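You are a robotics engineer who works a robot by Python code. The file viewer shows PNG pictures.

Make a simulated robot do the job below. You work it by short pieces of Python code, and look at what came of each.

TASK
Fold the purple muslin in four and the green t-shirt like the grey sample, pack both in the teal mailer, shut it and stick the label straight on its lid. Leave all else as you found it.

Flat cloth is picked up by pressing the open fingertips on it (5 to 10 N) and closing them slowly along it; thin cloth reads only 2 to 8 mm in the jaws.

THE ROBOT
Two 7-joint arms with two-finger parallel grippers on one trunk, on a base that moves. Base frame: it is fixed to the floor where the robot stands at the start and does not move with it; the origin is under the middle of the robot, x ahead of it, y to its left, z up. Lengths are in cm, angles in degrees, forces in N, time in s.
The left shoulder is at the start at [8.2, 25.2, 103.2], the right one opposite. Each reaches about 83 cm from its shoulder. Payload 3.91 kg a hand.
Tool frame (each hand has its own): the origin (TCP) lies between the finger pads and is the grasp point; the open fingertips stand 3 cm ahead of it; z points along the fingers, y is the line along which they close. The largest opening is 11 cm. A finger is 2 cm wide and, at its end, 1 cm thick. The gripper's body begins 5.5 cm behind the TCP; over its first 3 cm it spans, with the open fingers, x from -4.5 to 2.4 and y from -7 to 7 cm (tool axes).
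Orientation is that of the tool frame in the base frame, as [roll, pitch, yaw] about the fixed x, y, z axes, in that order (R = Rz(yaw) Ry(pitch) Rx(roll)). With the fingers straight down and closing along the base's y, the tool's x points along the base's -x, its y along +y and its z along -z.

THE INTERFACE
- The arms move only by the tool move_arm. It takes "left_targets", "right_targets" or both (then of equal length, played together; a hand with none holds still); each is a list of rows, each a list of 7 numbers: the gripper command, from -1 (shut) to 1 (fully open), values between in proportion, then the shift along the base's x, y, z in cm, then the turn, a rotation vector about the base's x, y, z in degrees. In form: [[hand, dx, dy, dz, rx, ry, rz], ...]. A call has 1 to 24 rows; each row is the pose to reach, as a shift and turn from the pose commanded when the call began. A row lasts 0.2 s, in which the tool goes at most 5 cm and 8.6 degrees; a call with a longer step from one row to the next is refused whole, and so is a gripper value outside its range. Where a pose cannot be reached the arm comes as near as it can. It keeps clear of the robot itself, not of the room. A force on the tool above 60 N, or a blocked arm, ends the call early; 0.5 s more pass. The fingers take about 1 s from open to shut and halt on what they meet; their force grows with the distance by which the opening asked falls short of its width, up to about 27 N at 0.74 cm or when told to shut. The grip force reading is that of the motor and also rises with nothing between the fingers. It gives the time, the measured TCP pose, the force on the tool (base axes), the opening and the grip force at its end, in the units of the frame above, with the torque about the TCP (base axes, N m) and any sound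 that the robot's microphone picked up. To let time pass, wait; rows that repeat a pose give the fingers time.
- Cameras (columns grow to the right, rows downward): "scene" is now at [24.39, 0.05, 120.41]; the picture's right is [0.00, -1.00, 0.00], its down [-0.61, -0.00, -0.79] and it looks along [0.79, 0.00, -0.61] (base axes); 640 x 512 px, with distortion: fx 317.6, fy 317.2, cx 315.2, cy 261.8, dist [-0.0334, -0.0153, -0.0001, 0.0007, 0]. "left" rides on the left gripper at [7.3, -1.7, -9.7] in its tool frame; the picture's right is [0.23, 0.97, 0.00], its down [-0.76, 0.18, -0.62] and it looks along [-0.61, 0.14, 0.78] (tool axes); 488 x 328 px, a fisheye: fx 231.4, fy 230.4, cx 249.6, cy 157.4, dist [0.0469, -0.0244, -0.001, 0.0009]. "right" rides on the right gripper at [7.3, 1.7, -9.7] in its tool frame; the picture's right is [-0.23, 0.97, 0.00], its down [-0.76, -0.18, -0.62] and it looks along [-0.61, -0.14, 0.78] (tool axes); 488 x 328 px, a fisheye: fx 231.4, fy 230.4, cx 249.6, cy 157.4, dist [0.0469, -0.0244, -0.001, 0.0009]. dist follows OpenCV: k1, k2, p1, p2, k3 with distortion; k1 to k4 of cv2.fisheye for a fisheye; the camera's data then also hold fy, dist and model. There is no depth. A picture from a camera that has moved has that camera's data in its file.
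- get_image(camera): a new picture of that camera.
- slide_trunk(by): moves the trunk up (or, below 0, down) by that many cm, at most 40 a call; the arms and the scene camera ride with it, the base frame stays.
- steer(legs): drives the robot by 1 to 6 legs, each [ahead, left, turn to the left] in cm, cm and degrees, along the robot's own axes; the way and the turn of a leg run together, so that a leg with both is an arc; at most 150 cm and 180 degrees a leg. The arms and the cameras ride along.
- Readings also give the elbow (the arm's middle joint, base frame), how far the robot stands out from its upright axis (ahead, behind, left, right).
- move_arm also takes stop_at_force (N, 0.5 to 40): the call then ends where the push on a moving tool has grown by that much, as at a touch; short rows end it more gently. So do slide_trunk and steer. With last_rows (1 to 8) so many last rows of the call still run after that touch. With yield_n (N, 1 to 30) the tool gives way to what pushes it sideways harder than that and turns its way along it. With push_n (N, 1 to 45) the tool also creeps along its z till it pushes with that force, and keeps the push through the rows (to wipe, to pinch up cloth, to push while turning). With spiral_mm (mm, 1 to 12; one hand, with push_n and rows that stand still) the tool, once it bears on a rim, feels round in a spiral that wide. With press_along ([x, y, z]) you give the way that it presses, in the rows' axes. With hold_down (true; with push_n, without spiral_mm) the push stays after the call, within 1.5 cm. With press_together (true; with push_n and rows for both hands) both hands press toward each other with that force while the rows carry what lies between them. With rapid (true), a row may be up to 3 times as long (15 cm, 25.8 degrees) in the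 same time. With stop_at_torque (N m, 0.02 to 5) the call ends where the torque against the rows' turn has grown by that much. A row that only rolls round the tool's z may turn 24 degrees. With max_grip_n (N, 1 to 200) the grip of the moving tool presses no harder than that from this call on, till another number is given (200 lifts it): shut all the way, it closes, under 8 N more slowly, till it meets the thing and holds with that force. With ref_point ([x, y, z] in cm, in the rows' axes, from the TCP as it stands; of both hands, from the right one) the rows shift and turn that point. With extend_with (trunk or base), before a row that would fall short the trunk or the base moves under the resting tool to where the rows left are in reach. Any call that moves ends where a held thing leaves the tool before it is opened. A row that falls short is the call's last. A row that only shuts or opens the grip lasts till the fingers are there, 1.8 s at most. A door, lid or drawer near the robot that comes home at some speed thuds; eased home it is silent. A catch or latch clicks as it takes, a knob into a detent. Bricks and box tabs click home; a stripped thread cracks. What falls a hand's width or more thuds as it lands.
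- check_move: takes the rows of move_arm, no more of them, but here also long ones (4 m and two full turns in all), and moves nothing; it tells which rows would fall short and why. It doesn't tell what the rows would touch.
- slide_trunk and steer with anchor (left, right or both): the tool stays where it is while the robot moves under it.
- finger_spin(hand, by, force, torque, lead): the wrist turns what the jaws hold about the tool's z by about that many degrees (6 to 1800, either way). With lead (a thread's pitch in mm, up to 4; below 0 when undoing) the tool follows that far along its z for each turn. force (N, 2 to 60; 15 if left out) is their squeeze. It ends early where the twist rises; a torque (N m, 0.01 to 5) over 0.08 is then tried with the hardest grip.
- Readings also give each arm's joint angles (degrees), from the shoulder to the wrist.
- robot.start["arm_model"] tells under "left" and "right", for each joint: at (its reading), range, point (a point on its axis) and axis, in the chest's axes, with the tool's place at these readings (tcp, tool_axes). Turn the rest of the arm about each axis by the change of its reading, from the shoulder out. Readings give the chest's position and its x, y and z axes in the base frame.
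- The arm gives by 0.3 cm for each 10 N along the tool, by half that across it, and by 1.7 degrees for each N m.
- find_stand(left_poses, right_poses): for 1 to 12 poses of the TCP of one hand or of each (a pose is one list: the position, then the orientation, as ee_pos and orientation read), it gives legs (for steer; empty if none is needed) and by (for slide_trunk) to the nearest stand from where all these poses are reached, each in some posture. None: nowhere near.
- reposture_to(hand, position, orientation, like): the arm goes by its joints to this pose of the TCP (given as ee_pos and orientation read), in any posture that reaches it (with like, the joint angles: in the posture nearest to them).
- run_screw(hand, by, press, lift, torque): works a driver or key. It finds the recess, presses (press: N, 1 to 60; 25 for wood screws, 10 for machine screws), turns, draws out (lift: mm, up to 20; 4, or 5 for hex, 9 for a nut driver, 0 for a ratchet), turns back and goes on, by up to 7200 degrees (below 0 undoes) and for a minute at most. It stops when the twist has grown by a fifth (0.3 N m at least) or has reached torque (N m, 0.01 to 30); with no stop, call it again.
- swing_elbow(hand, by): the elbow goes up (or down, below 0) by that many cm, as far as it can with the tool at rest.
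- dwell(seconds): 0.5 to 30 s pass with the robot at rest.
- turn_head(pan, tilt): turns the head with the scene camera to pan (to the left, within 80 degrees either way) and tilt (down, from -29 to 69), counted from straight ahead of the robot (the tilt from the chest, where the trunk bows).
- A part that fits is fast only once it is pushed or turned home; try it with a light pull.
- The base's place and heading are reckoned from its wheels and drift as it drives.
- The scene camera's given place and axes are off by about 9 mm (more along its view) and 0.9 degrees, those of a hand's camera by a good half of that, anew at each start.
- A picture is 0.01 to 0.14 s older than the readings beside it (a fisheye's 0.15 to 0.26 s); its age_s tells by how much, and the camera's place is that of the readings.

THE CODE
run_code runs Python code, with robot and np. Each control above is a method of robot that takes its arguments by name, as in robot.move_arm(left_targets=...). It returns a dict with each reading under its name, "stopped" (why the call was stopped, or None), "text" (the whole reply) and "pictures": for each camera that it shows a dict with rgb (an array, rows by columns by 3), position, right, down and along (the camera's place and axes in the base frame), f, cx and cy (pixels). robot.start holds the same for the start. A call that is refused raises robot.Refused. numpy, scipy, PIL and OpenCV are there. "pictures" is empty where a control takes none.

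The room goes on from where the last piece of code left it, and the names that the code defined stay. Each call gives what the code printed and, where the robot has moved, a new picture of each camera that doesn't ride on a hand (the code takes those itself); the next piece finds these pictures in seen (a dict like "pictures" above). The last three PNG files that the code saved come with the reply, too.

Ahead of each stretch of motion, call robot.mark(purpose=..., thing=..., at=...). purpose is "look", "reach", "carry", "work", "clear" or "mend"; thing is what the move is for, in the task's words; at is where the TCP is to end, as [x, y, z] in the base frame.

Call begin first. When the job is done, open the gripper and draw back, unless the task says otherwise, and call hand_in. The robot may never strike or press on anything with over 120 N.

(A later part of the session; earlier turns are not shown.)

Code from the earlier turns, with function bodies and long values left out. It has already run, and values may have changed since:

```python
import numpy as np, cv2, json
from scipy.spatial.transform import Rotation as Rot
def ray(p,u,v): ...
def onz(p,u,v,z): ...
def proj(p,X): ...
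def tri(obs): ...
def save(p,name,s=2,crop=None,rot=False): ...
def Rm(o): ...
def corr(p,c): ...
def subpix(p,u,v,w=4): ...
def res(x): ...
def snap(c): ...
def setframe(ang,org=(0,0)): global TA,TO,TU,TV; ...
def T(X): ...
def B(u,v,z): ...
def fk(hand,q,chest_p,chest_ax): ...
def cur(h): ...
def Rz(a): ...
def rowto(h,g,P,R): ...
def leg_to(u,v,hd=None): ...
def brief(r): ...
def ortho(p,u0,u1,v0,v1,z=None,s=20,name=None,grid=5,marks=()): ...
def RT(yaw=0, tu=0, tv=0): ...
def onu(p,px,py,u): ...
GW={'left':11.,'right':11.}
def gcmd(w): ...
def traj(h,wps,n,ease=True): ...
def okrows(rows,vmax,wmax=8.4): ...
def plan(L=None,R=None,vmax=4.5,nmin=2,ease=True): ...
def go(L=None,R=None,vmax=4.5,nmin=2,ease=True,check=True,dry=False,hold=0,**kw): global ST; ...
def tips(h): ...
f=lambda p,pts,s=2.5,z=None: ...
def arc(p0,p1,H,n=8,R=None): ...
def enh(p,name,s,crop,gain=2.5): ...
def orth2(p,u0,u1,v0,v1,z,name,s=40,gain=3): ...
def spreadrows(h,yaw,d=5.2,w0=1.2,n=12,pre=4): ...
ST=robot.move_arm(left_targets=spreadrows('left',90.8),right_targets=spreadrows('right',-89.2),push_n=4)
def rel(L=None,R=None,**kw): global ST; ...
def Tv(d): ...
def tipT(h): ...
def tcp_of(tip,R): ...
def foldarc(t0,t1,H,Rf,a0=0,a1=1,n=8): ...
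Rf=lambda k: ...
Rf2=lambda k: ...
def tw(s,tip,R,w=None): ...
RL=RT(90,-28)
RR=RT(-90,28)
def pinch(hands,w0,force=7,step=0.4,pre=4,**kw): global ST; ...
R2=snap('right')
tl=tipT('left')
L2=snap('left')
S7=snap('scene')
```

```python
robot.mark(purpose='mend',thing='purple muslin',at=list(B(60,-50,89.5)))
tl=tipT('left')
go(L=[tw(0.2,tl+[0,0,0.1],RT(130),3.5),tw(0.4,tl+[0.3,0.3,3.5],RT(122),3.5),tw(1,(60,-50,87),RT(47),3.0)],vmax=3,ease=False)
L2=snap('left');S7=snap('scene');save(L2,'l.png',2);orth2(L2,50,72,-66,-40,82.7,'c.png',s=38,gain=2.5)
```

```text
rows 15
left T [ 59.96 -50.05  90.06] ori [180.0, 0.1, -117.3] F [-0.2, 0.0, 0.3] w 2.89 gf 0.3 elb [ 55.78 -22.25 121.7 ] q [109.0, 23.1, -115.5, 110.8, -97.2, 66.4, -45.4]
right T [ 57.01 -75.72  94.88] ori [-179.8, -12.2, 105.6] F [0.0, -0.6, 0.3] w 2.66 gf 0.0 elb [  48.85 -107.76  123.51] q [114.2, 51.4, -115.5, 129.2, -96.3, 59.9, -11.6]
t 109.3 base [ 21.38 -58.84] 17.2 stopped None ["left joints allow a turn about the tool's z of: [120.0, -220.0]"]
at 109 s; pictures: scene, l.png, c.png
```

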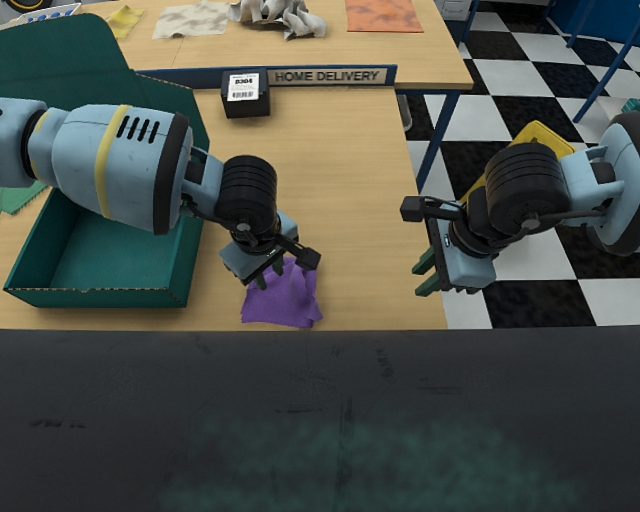

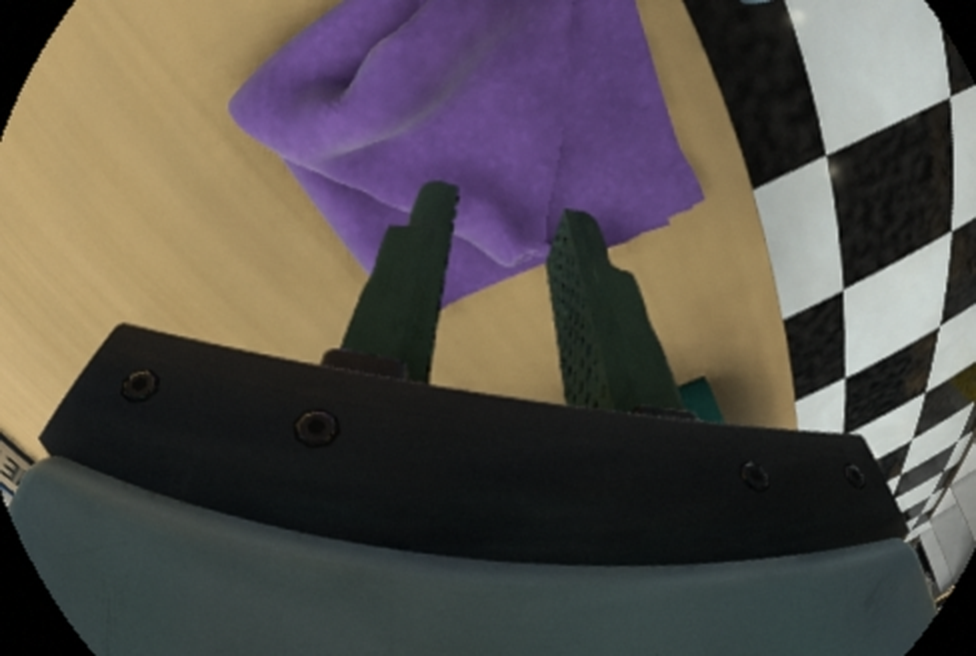

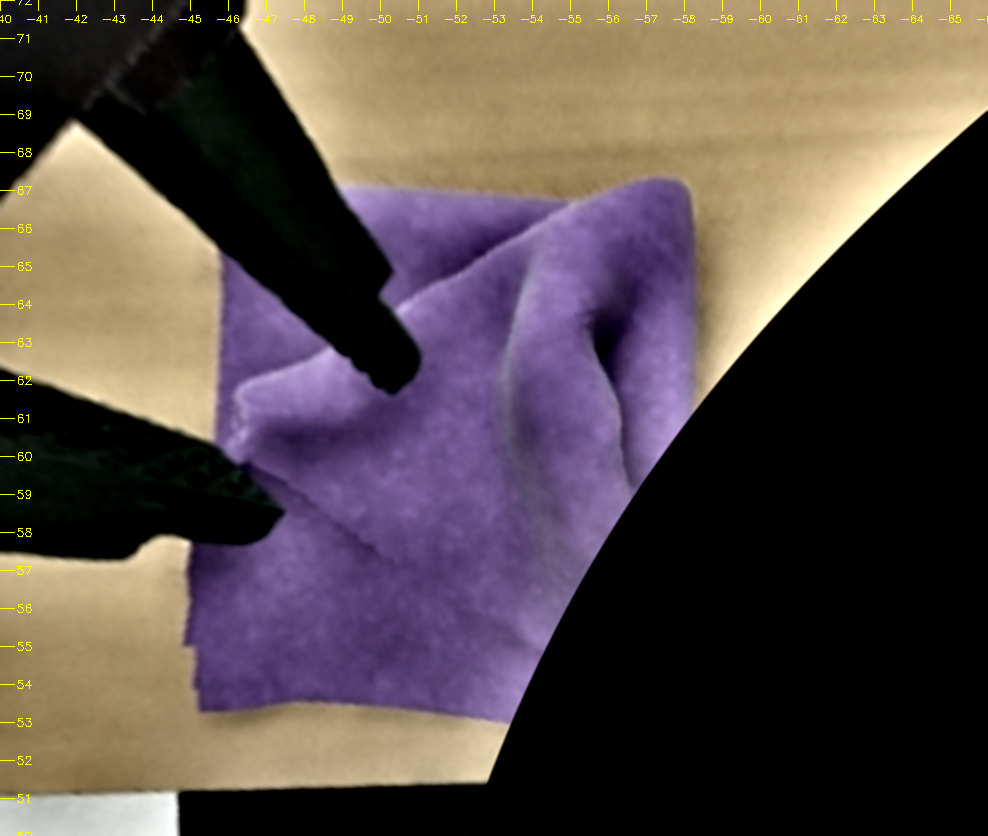

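```python
def pinch1(hs,w0,force=6,step=0.4,pre=3,**kw):
    """hs: {hand: unit vector (table axes) from the jaws' middle to the finger that stays still}"""
    global ST
    ws=[w0]*pre+list(np.arange(w0-step,0.35,-step))+[0,0]
    a={}
    for h,d in hs.items():
        d=np.array(d,float); D=d[0]*TU+d[1]*TV
        a[h+'_targets']=[[gcmd(w),*map(float,D*(w0-max(w,0.2))/2),0,0,0] for w in ws]; GW[h]=0
    ST=robot.move_arm(**a,push_n=force,**kw); brief(ST)
go(L=[tw(0.6,(59.3,-49.5,84.8),RT(58),2.8),tw(1,(59.2,-49.5,82.95),RT(58))],vmax=1.5)
pinch1({'left':(-0.85,0.53)},2.8,force=5)
tl=tipT('left');print(tl)
go(L=[tw(1,tl+[1.5,0,3],RT(50))],vmax=1.5)
L2=snap('left');S7=snap('scene');save(L2,'l.png',2);save(S7,'s.png',6,crop=(200,210,360,340))
```

```text
rows 4
left T [ 59.19 -49.44  85.91] ori [179.8, 0.1, -106.4] F [0.1, 0.0, 0.7] w 2.89 gf 0.1 elb [ 55.74 -22.36 119.2 ] q [104.8, 22.7, -118.3, 109.4, -102.3, 63.6, -33.3]
right T [ 57.   -75.69  94.9 ] ori [-179.8, -12.2, 105.6] F [-0.2, -0.8, 0.3] w 2.66 gf 0.2 elb [  48.86 -107.76  123.39] q [114.3, 51.5, -115.5, 129.3, -96.3, 60.0, -11.6]
t 110.6 base [ 21.37 -58.83] 17.2 stopped None ["left joints allow a turn about the tool's z of: [140.0, -210.0]"]
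left T [ 58.19 -48.88  85.57] ori [-179.6, 0.0, -106.4] F [1.9, -0.3, 6.2] w 0.78 gf 13.7 elb [ 55.42 -21.64 119.01] q [104.5, 24.0, -119.0, 111.8, -104.6, 63.1, -31.4]
right T [ 56.98 -75.7   94.87] ori [-179.8, -12.2, 105.6] F [-0.1, -0.5, 0.2] w 2.66 gf 0.0 elb [  48.86 -107.76  123.39] q [114.2, 51.5, -115.5, 129.2, -96.3, 59.9, -11.6]
t 112.9 base [ 21.38 -58.83] 17.2 stopped None ["left joints allow a turn about the tool's z of: [140.0, -210.0]"]
[ 58.2  -48.89  82.57]
rows 4
left T [ 59.6  -48.73  88.38] ori [179.5, -0.3, -114.4] F [-0.1, 0.4, 0.3] w 0.18 gf 26.7 elb [ 55.4  -21.32 120.9 ] q [107.7, 24.6, -117.2, 111.0, -98.8, 65.0, -43.2]
right T [ 57.01 -75.7   94.9 ] ori [-179.8, -12.2, 105.6] F [-0.1, -0.4, 0.3] w 2.66 gf 0.0 elb [  48.84 -107.77  123.49] q [114.3, 51.5, -115.5, 129.3, -96.3, 59.9, -11.6]
t 114.0 base [ 21.38 -58.83] 17.2 stopped None ["left joints allow a turn about the tool's z of: [130.0, -220.0]"]
at 114 s; pictures: scene, l.png, s.png
```

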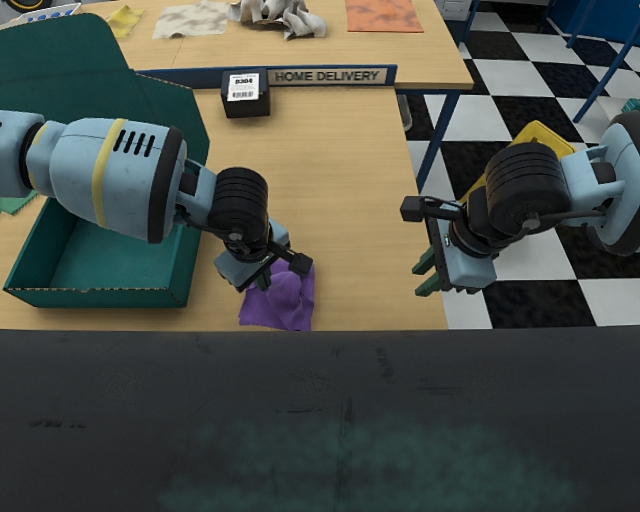

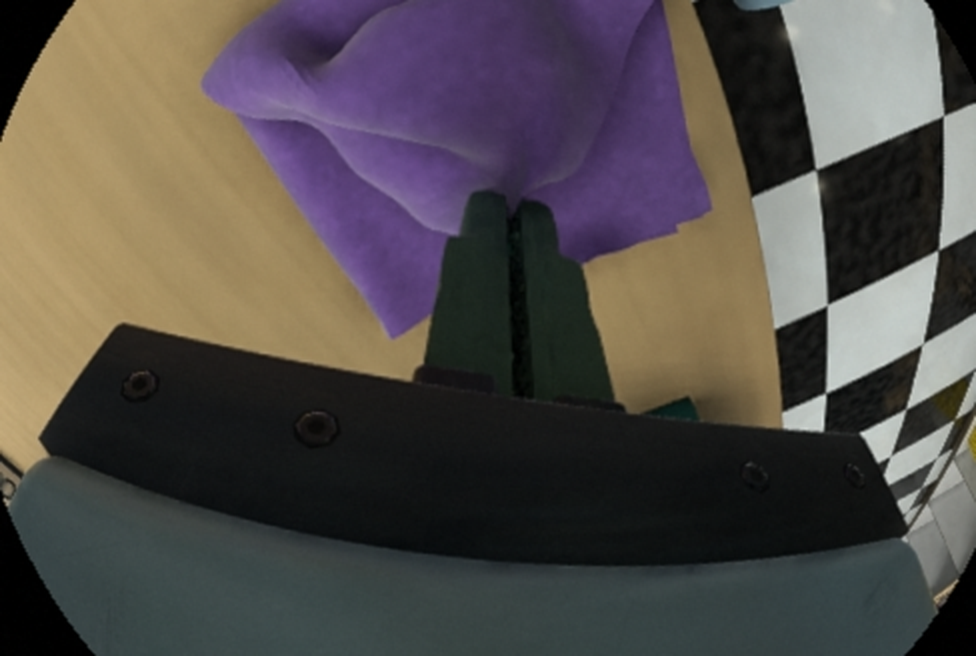

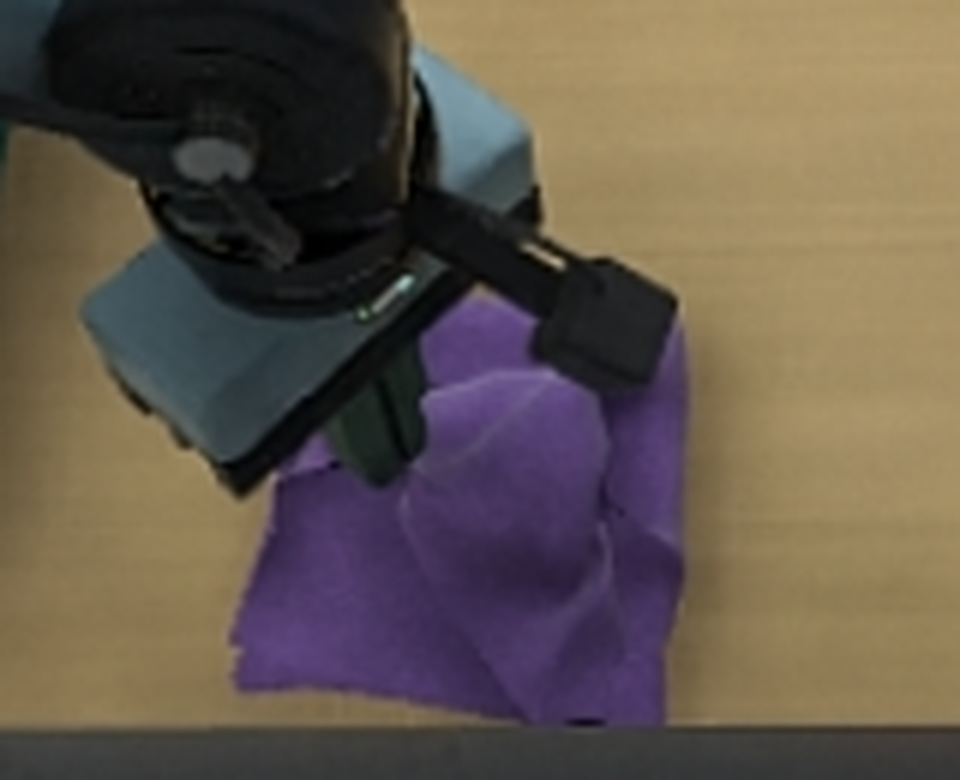

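```python
c=f(L2,[(393,338),(711,209),(678,233),(203,85)],2,82.6);print(c)
FLc,Ic=c[0],c[1]
tgt=np.array([Ic[0]+12.2,FLc[1]-2.0,83.7])
robot.mark(purpose='mend',thing='purple muslin',at=list(B(*(tgt+[0,0,3]))))
go(L=[tw(0.35,(tgt[0]-1.5,tgt[1]-0.3,87),RT(25)),tw(0.7,(tgt[0]+3,tgt[1]-0.2,85.2),RT(0)),tw(1,tgt,RT(-3))],vmax=1.6)
L2=snap('left');S7=snap('scene');save(L2,'l.png',2);save(S7,'s.png',6,crop=(200,210,360,340));orth2(L2,50,72,-64,-40,82.7,'c.png',s=38,gain=2)
```

```text
[array([ 66.65, -44.82,  82.6 ]), array([ 52.86, -44.71,  82.6 ]), array([ 54.34, -44.26,  82.6 ]), array([ 66.37, -57.31,  82.6 ])]
rows 17
left T [ 65.02 -46.89  86.68] ori [-179.9, 0.4, -167.3] F [0.0, 0.2, 0.4] w 0.18 gf 27.2 elb [ 55.4  -21.34 120.31] q [107.1, 24.5, -118.5, 100.5, -95.8, 61.8, -106.9]
right T [ 57.   -75.69  94.88] ori [-179.8, -12.2, 105.6] F [-0.2, -0.9, 0.0] w 2.66 gf 0.1 elb [  48.85 -107.74  123.4 ] q [114.5, 51.5, -115.4, 129.4, -96.2, 60.0, -11.5]
t 118.5 base [ 21.38 -58.83] 17.2 stopped None ["left joints allow a turn about the tool's z of: [60.0, -280.0]"]
at 118 s; pictures: scene, l.png, s.png, c.png
```

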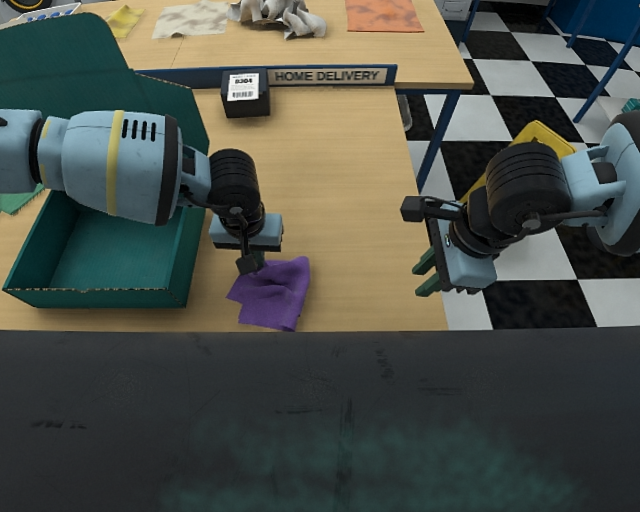

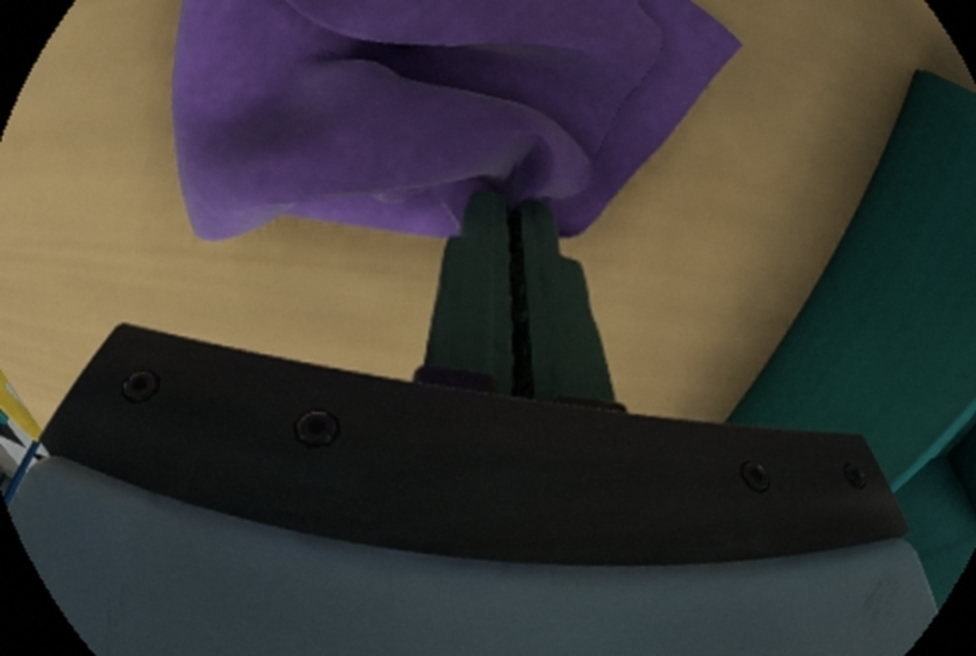

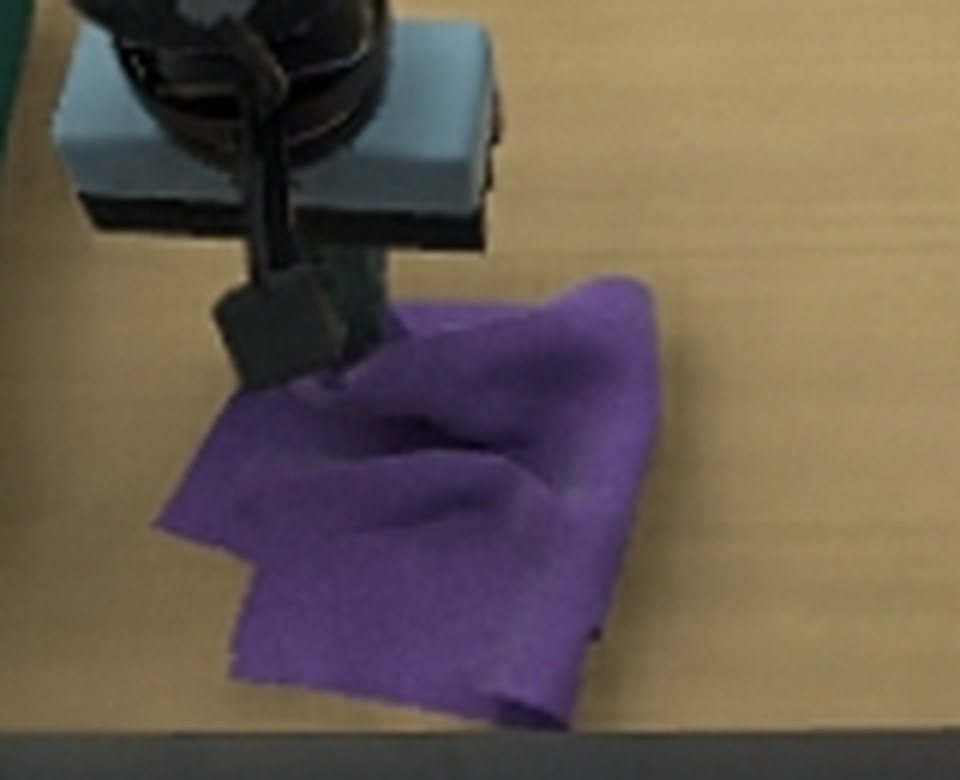

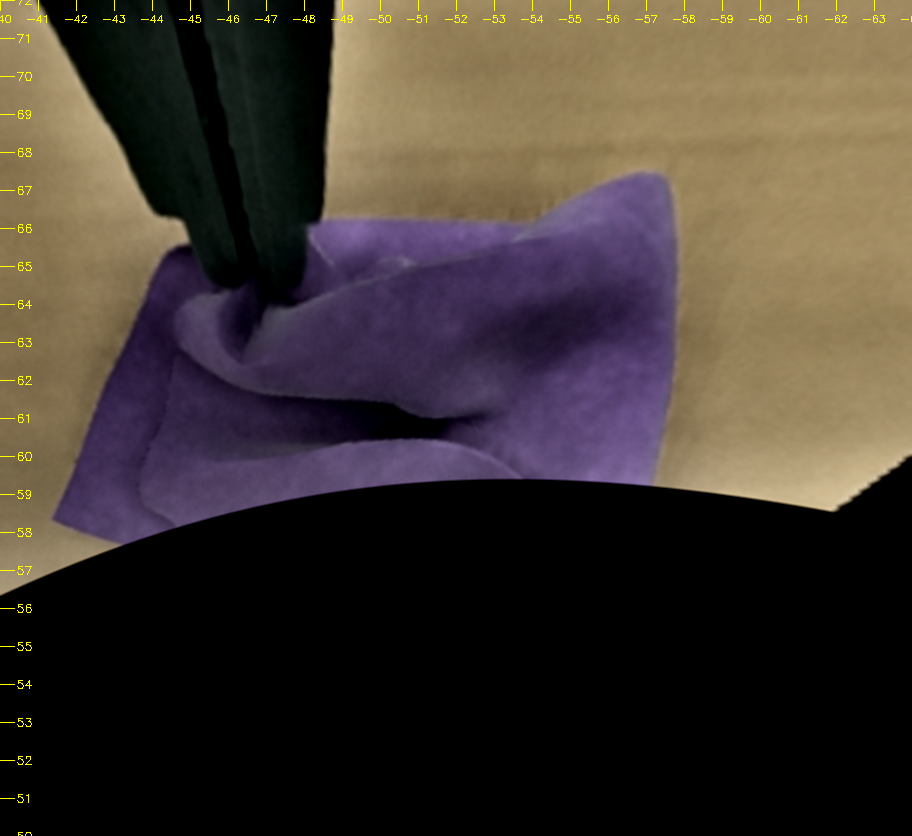

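```python
for v in (-42,-43):
  print(robot.check_move(left_targets=[rowto('left',0,B(60,-30,100),RT(0)),rowto('left',0,B(52,-18,101),RT(45))],right_targets=[rowto('right',0,B(58,-55,93),RT(-30)),rowto('right',0,B(58.6,v,85.1),RT(25))])['text'])
```

```text
every row is in reach
every row is in reach
at 118 s; pictures: scene
```

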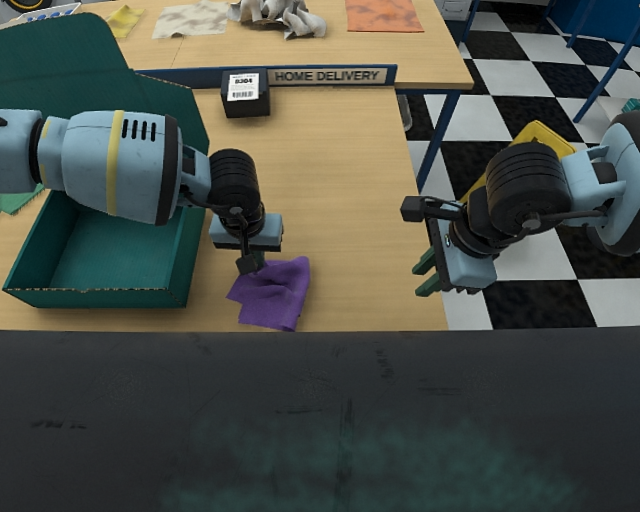

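```python
robot.mark(purpose='mend',thing='purple muslin',at=list(B(58.6,-42.2,88.3)))
tl=tipT('left')
go(L=[tw(0.12,tl+[0,0.2,0.1],RT(-3),3.0),tw(0.35,tl+[-1,1,10],RT(10),3.0),tw(0.8,(52,-21,98),RT(70),2.6)],
   R=[tw(0.3,(57,-73,92),RT(-65,8)),tw(0.75,(58,-52,90),RT(5)),tw(1,(58.6,-42.2,85.3),RT(25),2.6)],ease=False)
R2=snap('right');save(R2,'r.png',2);orth2(R2,50,72,-60,-36,82.3,'c.png',s=38,gain=2);print([T(t) for t in tips('right')])
```

```text
rows 21
left T [ 52.04 -20.98 100.99] ori [-179.9, 0.0, -94.3] F [0.3, 0.0, 0.7] w 2.7 gf 0.1 elb [ 29.16  -0.49 122.61] q [132.1, 85.2, -119.7, 134.5, -91.8, 85.2, -62.5]
right T [ 58.59 -42.2   88.33] ori [179.8, 0.0, -139.7] F [-0.4, -0.8, -0.1] w 2.66 gf 0.0 elb [ 56.17 -71.19 117.91] q [102.0, -16.4, -111.2, 72.8, -88.6, 69.5, -113.7]
t 123.1 base [ 21.37 -58.83] 17.2 stopped None ["left joints allow a turn about the tool's z of: [110.0, -230.0]", "right joints allow a turn about the tool's z of: [150.0, -50.0]"]
[array([ 58.23, -43.82,  85.33]), array([ 60.05, -42.98,  85.33]), array([ 57.12, -41.4 ,  85.33]), array([ 58.94, -40.57,  85.33])]
at 123 s; pictures: scene, r.png, c.png
```

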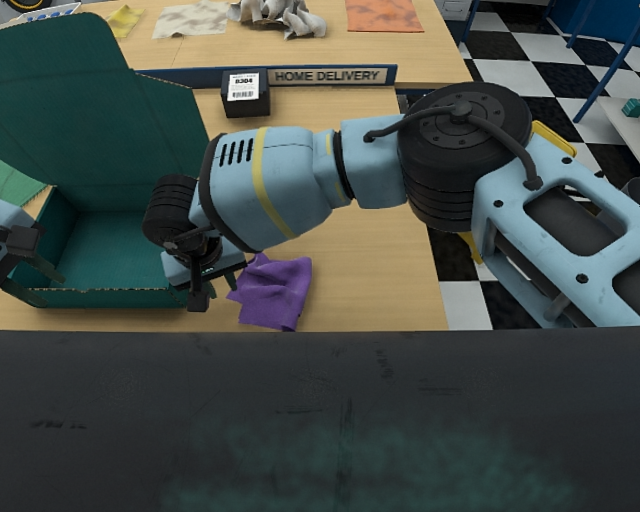

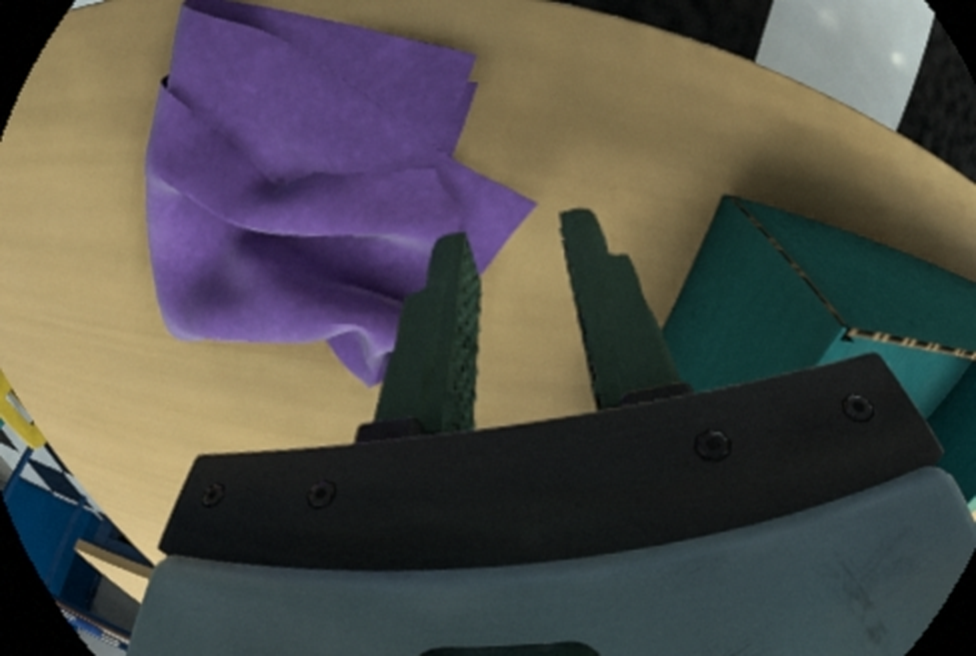

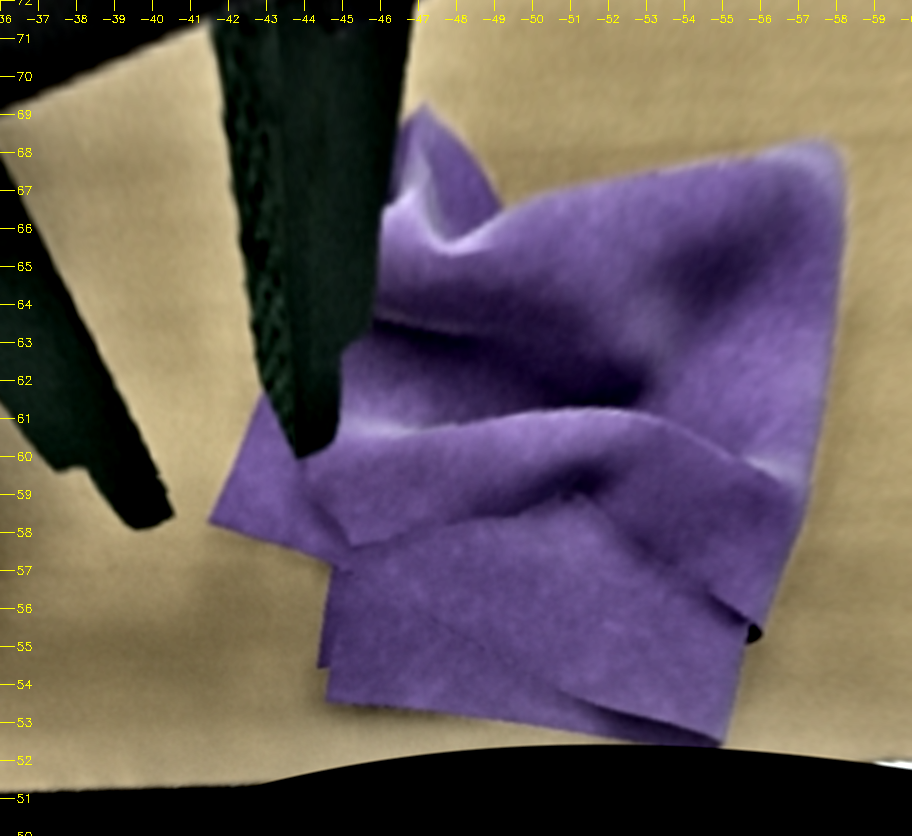

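```python
def pinch1(hs,w0,force=6,step=0.4,pre=3,**kw):
    global ST
    ws=[w0]*pre+list(np.arange(w0-step,0.35,-step)); ws+= [ws[-1],0]
    wl=[w0]+ws[:-2]+[ws[-2]]
    a={}
    for h,d in hs.items():
        d=np.array(d,float); D=d[0]*TU+d[1]*TV
        a[h+'_targets']=[[gcmd(w),*map(float,D*(w0-x)/2),0,0,0] for w,x in zip(ws,wl)]; GW[h]=0
    ST=robot.move_arm(**a,push_n=force,**kw); brief(ST)
go(R=[tw(1,(58.6,-42.1,82.5),RT(25))],vmax=1.5)
pinch1({'right':(0.42,-0.91)},2.6,force=6)
tr=tipT('right');print(tr)
go(R=[tw(1,tr+[-0.3,-1.5,3],RT(20))],vmax=1.5)
R2=snap('right');save(R2,'r.png',2)
```

```text
rows 2
left T [ 52.04 -20.96 100.99] ori [-179.9, 0.0, -94.3] F [0.1, 0.0, 0.4] w 2.7 gf 0.0 elb [ 29.04  -0.45 122.59] q [132.1, 85.2, -119.7, 134.4, -91.8, 85.2, -62.5]
right T [ 58.62 -42.12  85.51] ori [179.8, 0.0, -139.2] F [-0.7, -0.2, 0.0] w 2.66 gf 0.0 elb [ 55.73 -70.63 116.1 ] q [98.9, -17.4, -113.3, 69.8, -90.2, 67.6, -115.1]
t 124.0 base [ 21.38 -58.83] 17.2 stopped None ["right joints allow a turn about the tool's z of: [290.0, -50.0]"]
left T [ 52.   -20.96 101.  ] ori [-179.9, 0.0, -94.3] F [0.0, 0.2, 0.5] w 2.7 gf 0.1 elb [ 29.04  -0.45 122.59] q [132.1, 85.2, -119.7, 134.4, -91.8, 85.2, -62.5]
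right T [ 59.01 -42.89  85.05] ori [-179.9, 0.0, -139.1] F [-0.5, 0.0, 7.0] w 0.0 gf 14.2 elb [ 55.88 -71.2  116.01] q [98.6, -16.4, -113.8, 70.2, -90.6, 67.4, -115.5]
t 131.3 base [ 21.37 -58.83] 17.2 stopped None ["right joints allow a turn about the tool's z of: [290.0, -50.0]"]
[ 59.01 -42.9   82.05]
rows 4
left T [ 52.04 -20.96 101.  ] ori [-179.9, 0.0, -94.3] F [0.0, 0.0, 0.2] w 2.7 gf 0.0 elb [ 29.04  -0.45 122.59] q [132.1, 85.2, -119.7, 134.4, -91.8, 85.2, -62.5]
right T [ 58.75 -44.47  87.82] ori [-179.9, 0.3, -144.3] F [-0.2, -0.4, -0.1] w 0.0 gf 13.6 elb [ 56.87 -73.15 118.11] q [102.6, -12.7, -112.1, 77.8, -90.2, 68.5, -107.3]
t 132.5 base [ 21.37 -58.83] 17.2 stopped None ["right joints allow a turn about the tool's z of: [280.0, -60.0]"]
at 132 s; pictures: scene, r.png
```

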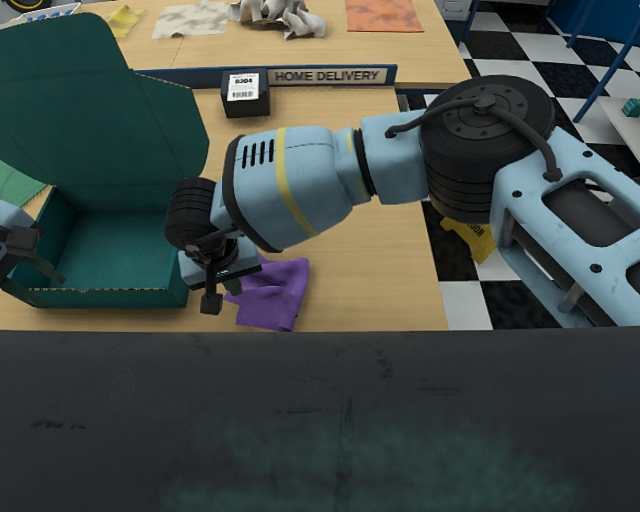

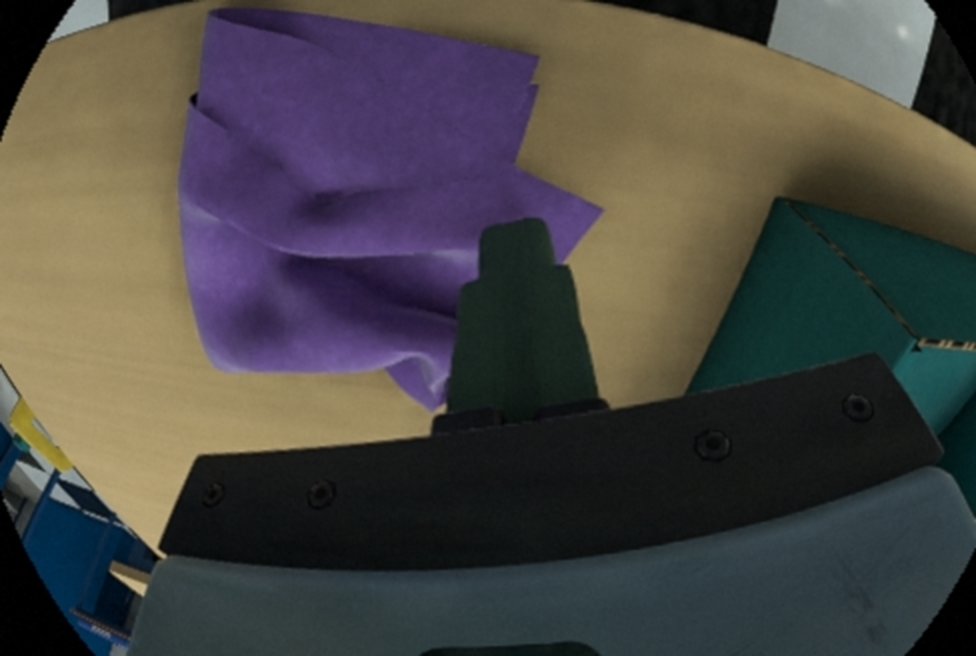

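```python
Ic=f(R2,[(603,210)],2,82.15)[0];print(Ic)
def RTy(yaw,roll):
    # fingers down; roll>0 lowers the finger on the tool's +y side
    return RT(yaw)@Rot.from_euler('x',roll,degrees=True).as_matrix()
Rq=RTy(25,2.2);print(Tv(Rq[:,1]))
n=np.array([0.42,-0.91,0]);c=Ic+n*0.85;c[2]=82.5
go(R=[tw(0.5,c+[0,0,1.8],Rq,2.8),tw(1,c,Rq,2.8)],vmax=1.2,nmin=5)
pinch(['right'],2.8,force=6,pre=3)
R2=snap('right');save(R2,'r.png',2)
```

```text
[ 58.26 -41.44  82.15]
[-0.42  0.91 -0.04]
rows 6
left T [ 52.04 -20.96 100.99] ori [-179.9, 0.0, -94.3] F [0.1, -0.1, 0.1] w 2.7 gf 0.1 elb [ 29.05  -0.46 122.71] q [131.9, 85.1, -119.8, 134.3, -92.0, 85.0, -62.5]
right T [ 58.58 -42.15  85.44] ori [-177.8, -0.3, -139.4] F [-0.7, -0.5, 0.2] w 2.81 gf 0.0 elb [ 54.24 -71.48 110.19] q [85.9, -15.5, -97.8, 68.0, -108.8, 83.0, -117.3]
t 134.5 base [ 21.37 -58.83] 17.2 stopped None ["right joints allow a turn about the tool's z of: [190.0, -50.0]"]
left T [ 52.02 -20.97 100.99] ori [-179.9, 0.0, -94.3] F [0.1, -0.1, 0.2] w 2.7 gf 0.0 elb [ 29.05  -0.46 122.71] q [131.9, 85.1, -119.9, 134.3, -92.0, 85.0, -62.5]
right T [ 58.59 -42.21  85.02] ori [-178.0, -0.2, -139.1] F [0.2, -1.0, 5.6] w 0.0 gf 21.3 elb [ 54.21 -71.56 110.  ] q [85.6, -15.4, -98.1, 67.7, -109.0, 82.4, -117.7]
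t 138.5 base [ 21.37 -58.84] 17.2 stopped None ["right joints allow a turn about the tool's z of: [190.0, -50.0]"]
at 139 s; pictures: scene, r.png
```

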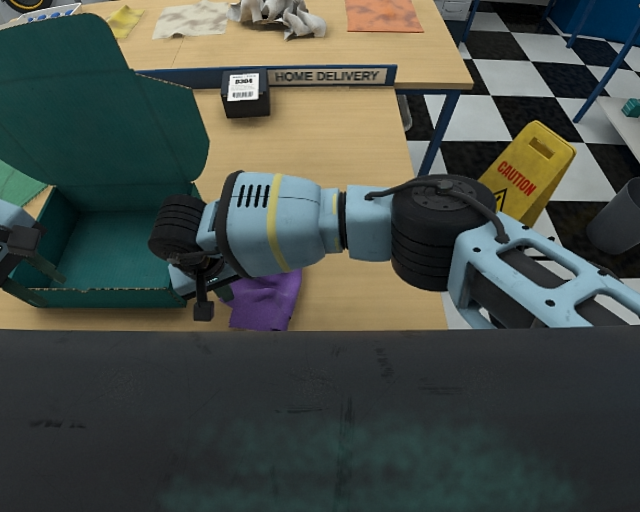

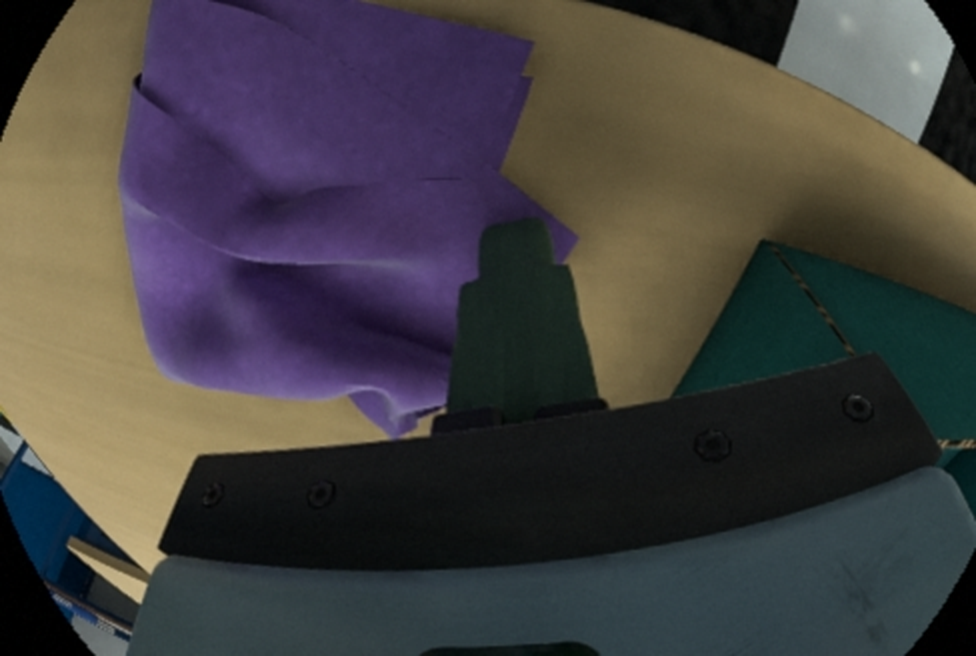

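```python
Ic=f(R2,[(578,239)],2,82.15)[0];print(Ic)
e=np.array([0.93,-0.37,0]);n=np.array([-0.37,-0.93,0]);c=Ic+3.1*e+0.65*n;c[2]=82.5
tr=tipT('right')
go(R=[tw(0.25,tr+[0.2,0,2.2],RT(30),1.5),tw(0.8,c+[0,0,2.2],RT(68),3.5),tw(1,c+[0,0,1.2],RT(68),3.5)],vmax=2,ease=False)
R2=snap('right');save(R2,'r.png',2);orth2(R2,50,72,-56,-34,82.2,'c.png',s=38,gain=2);print([T(t) for t in tips('right')])
```

```text
[ 57.78 -40.73  82.15]
rows 9
left T [ 52.04 -20.96 100.99] ori [-179.9, 0.0, -94.3] F [0.0, 0.1, 0.3] w 2.7 gf 0.1 elb [ 29.05  -0.46 122.71] q [131.9, 85.1, -119.8, 134.3, -92.0, 85.0, -62.5]
right T [ 60.41 -42.46  86.45] ori [-180.0, 0.1, -96.8] F [-0.5, -0.7, 0.1] w 3.4 gf 0.0 elb [ 55.17 -72.23 111.79] q [89.3, -14.2, -99.2, 67.3, -104.0, 79.3, -162.1]
t 140.8 base [ 21.38 -58.83] 17.2 stopped None ["right joints allow a turn about the tool's z of: [270.0, -10.0]"]
[array([ 61.6 , -44.03,  83.45]), array([ 62.36, -42.18,  83.45]), array([ 58.46, -42.73,  83.45]), array([ 59.22, -40.88,  83.45])]
at 141 s; pictures: scene, r.png, c.png
```

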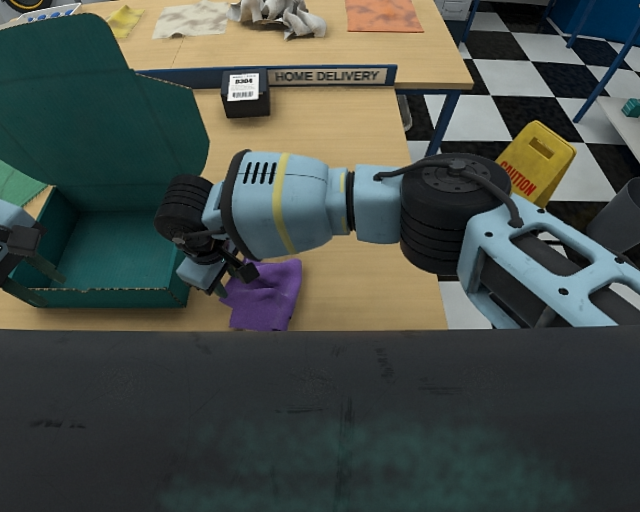

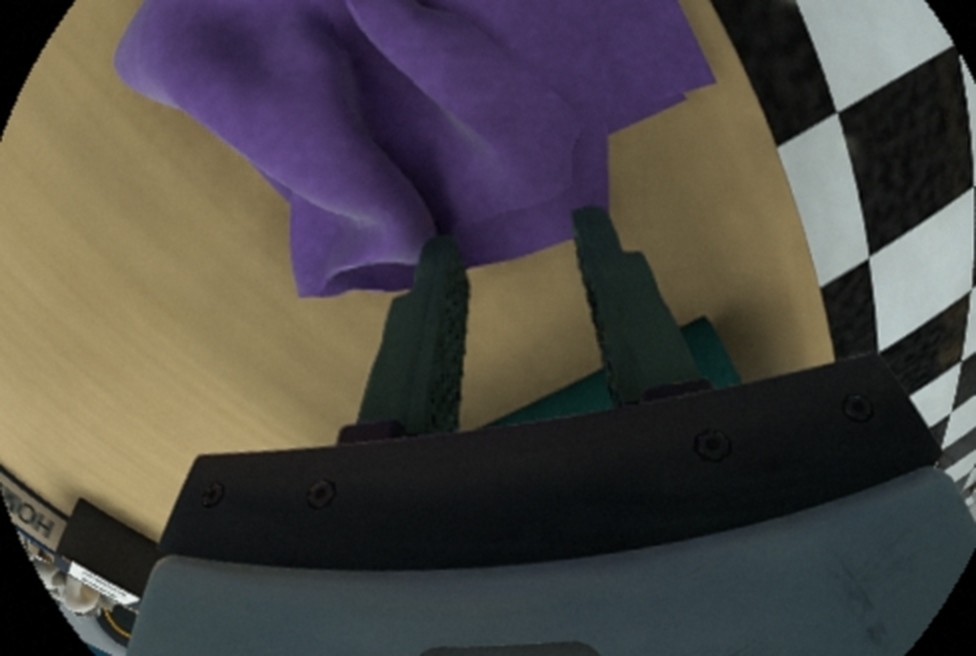

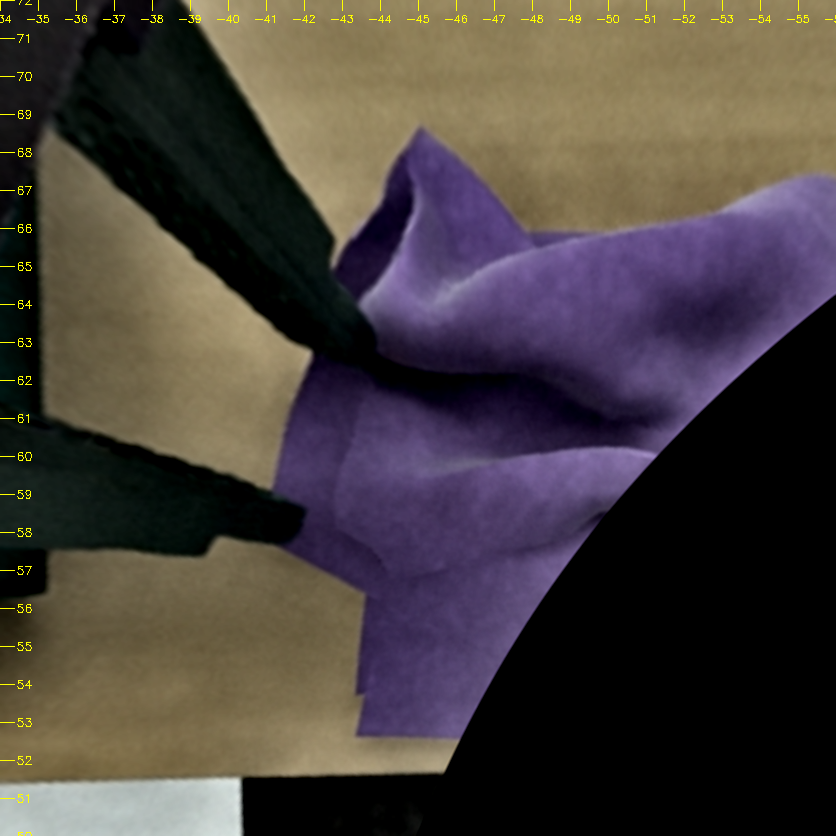

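```python
go(R=[tw(1,(60.45,-42.1,82.5),RT(70),3.5)],vmax=1.2)
pinch(['right'],3.5,force=7,pre=3)
R2=snap('right');save(R2,'r.png',2)
```

```text
rows 2
left T [ 52.04 -20.96 100.99] ori [-179.9, 0.0, -94.3] F [0.0, -0.1, 0.1] w 2.7 gf 0.1 elb [ 29.05  -0.46 122.71] q [131.9, 85.1, -119.8, 134.3, -92.0, 85.0, -62.5]
right T [ 60.47 -42.02  85.48] ori [180.0, 0.0, -94.1] F [-0.6, -0.7, 0.3] w 3.4 gf 0.1 elb [ 54.75 -71.53 111.41] q [88.5, -15.4, -99.9, 64.9, -104.2, 78.4, -165.6]
t 141.6 base [ 21.38 -58.83] 17.2 stopped None ["right joints allow a turn about the tool's z of: [250.0, 0.0]"]
left T [ 52.02 -20.96 100.99] ori [-179.9, 0.0, -94.3] F [0.1, 0.0, 0.3] w 2.7 gf 0.0 elb [ 29.05  -0.46 122.71] q [131.9, 85.1, -119.8, 134.3, -92.0, 85.0, -62.5]
right T [ 60.53 -42.03  85.1 ] ori [-179.8, -0.2, -93.9] F [1.4, -1.5, 7.3] w 0.0 gf 19.3 elb [ 54.57 -71.36 111.32] q [88.2, -15.7, -100.3, 64.1, -104.3, 78.1, -166.2]
t 144.7 base [ 21.38 -58.83] 17.2 stopped None ["right joints allow a turn about the tool's z of: [260.0, 0.0]"]
at 145 s; pictures: scene, r.png
```

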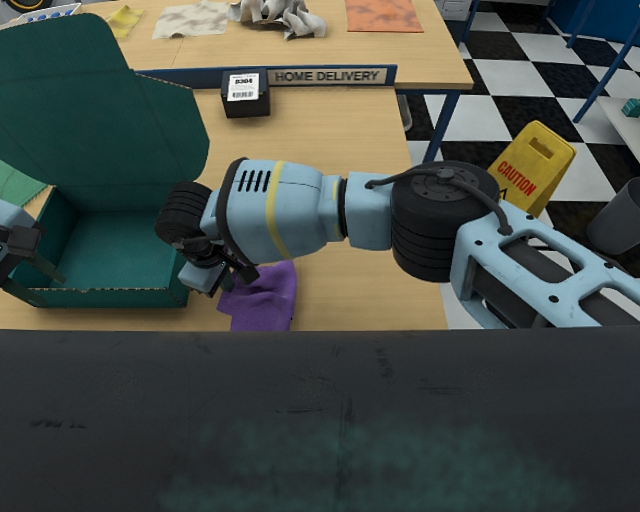

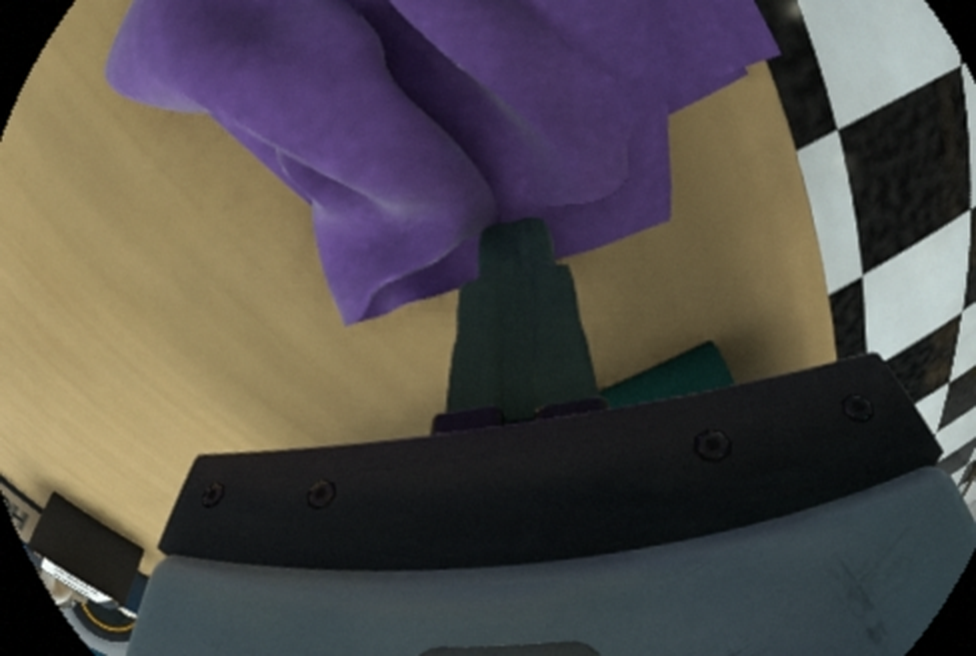

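```python
def brief(r):
    for h in('left','right'):
        print(h[0],'tip',tipT(h),'ori',r[h+'_orientation'],'F',Tv(np.array(r[h+'_contact_force'])),'M',Tv(np.array(r[h+'_ft_torque'])),'w',r[h+'_gripper_width'],'gf',r[h+'_finger_force'],'q7',r[h+'_joint angles'][6],'elb',T(r[h+'_elbow']).round(0))
    x,y,hd=r['robot x, y, heading']; print('t',r['time_s'],'base',T([x,y,0])[:2],hd,'stopped',r['stopped'],[l for l in r['text'].split('\n') if not l.startswith(('left_','right_','time_s','trunk tr','robot x','stands','chest','head pan','left joints allow','right joints allow'))])
print(ST['right_ft_torque'],ST['right_contact_force'])
tr=tipT('right')
go(R=[tw(0.4,tr+[0,0,3.5],RT(65),2),tw(1,(63.5,-44.5,86),RT(55),4.0)],vmax=2,ease=False)
R2=snap('right');save(R2,'r.png',2);orth2(R2,48,72,-58,-36,82.9,'c.png',s=38,gain=2);print([T(t) for t in tips('right')])
```

```text
[0.03, -0.13, 0.01] [1.4, -1.5, 7.3]
rows 6
l tip [ 52.03 -20.95  97.99] ori [-179.9, 0.0, -94.3] F [-0.14  0.25  0.2 ] M [-0.03 -0.01 -0.01] w 2.7 gf 0.1 q7 -62.5 elb [ 29.  -0. 123.]
r tip [ 63.45 -44.51  85.73] ori [-180.0, 0.3, -109.6] F [-0.56 -0.15  0.1 ] M [ 0.02 -0.08  0.01] w 3.96 gf 0.0 q7 -152.9 elb [ 56. -74. 113.]
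t 146.5 base [ 21.37 -58.83] 17.2 stopped None []
[array([ 64.49, -46.47,  85.72]), array([ 65.65, -44.84,  85.74]), array([ 61.26, -44.19,  85.72]), array([ 62.41, -42.55,  85.74])]
at 146 s; pictures: scene, r.png, c.png
```

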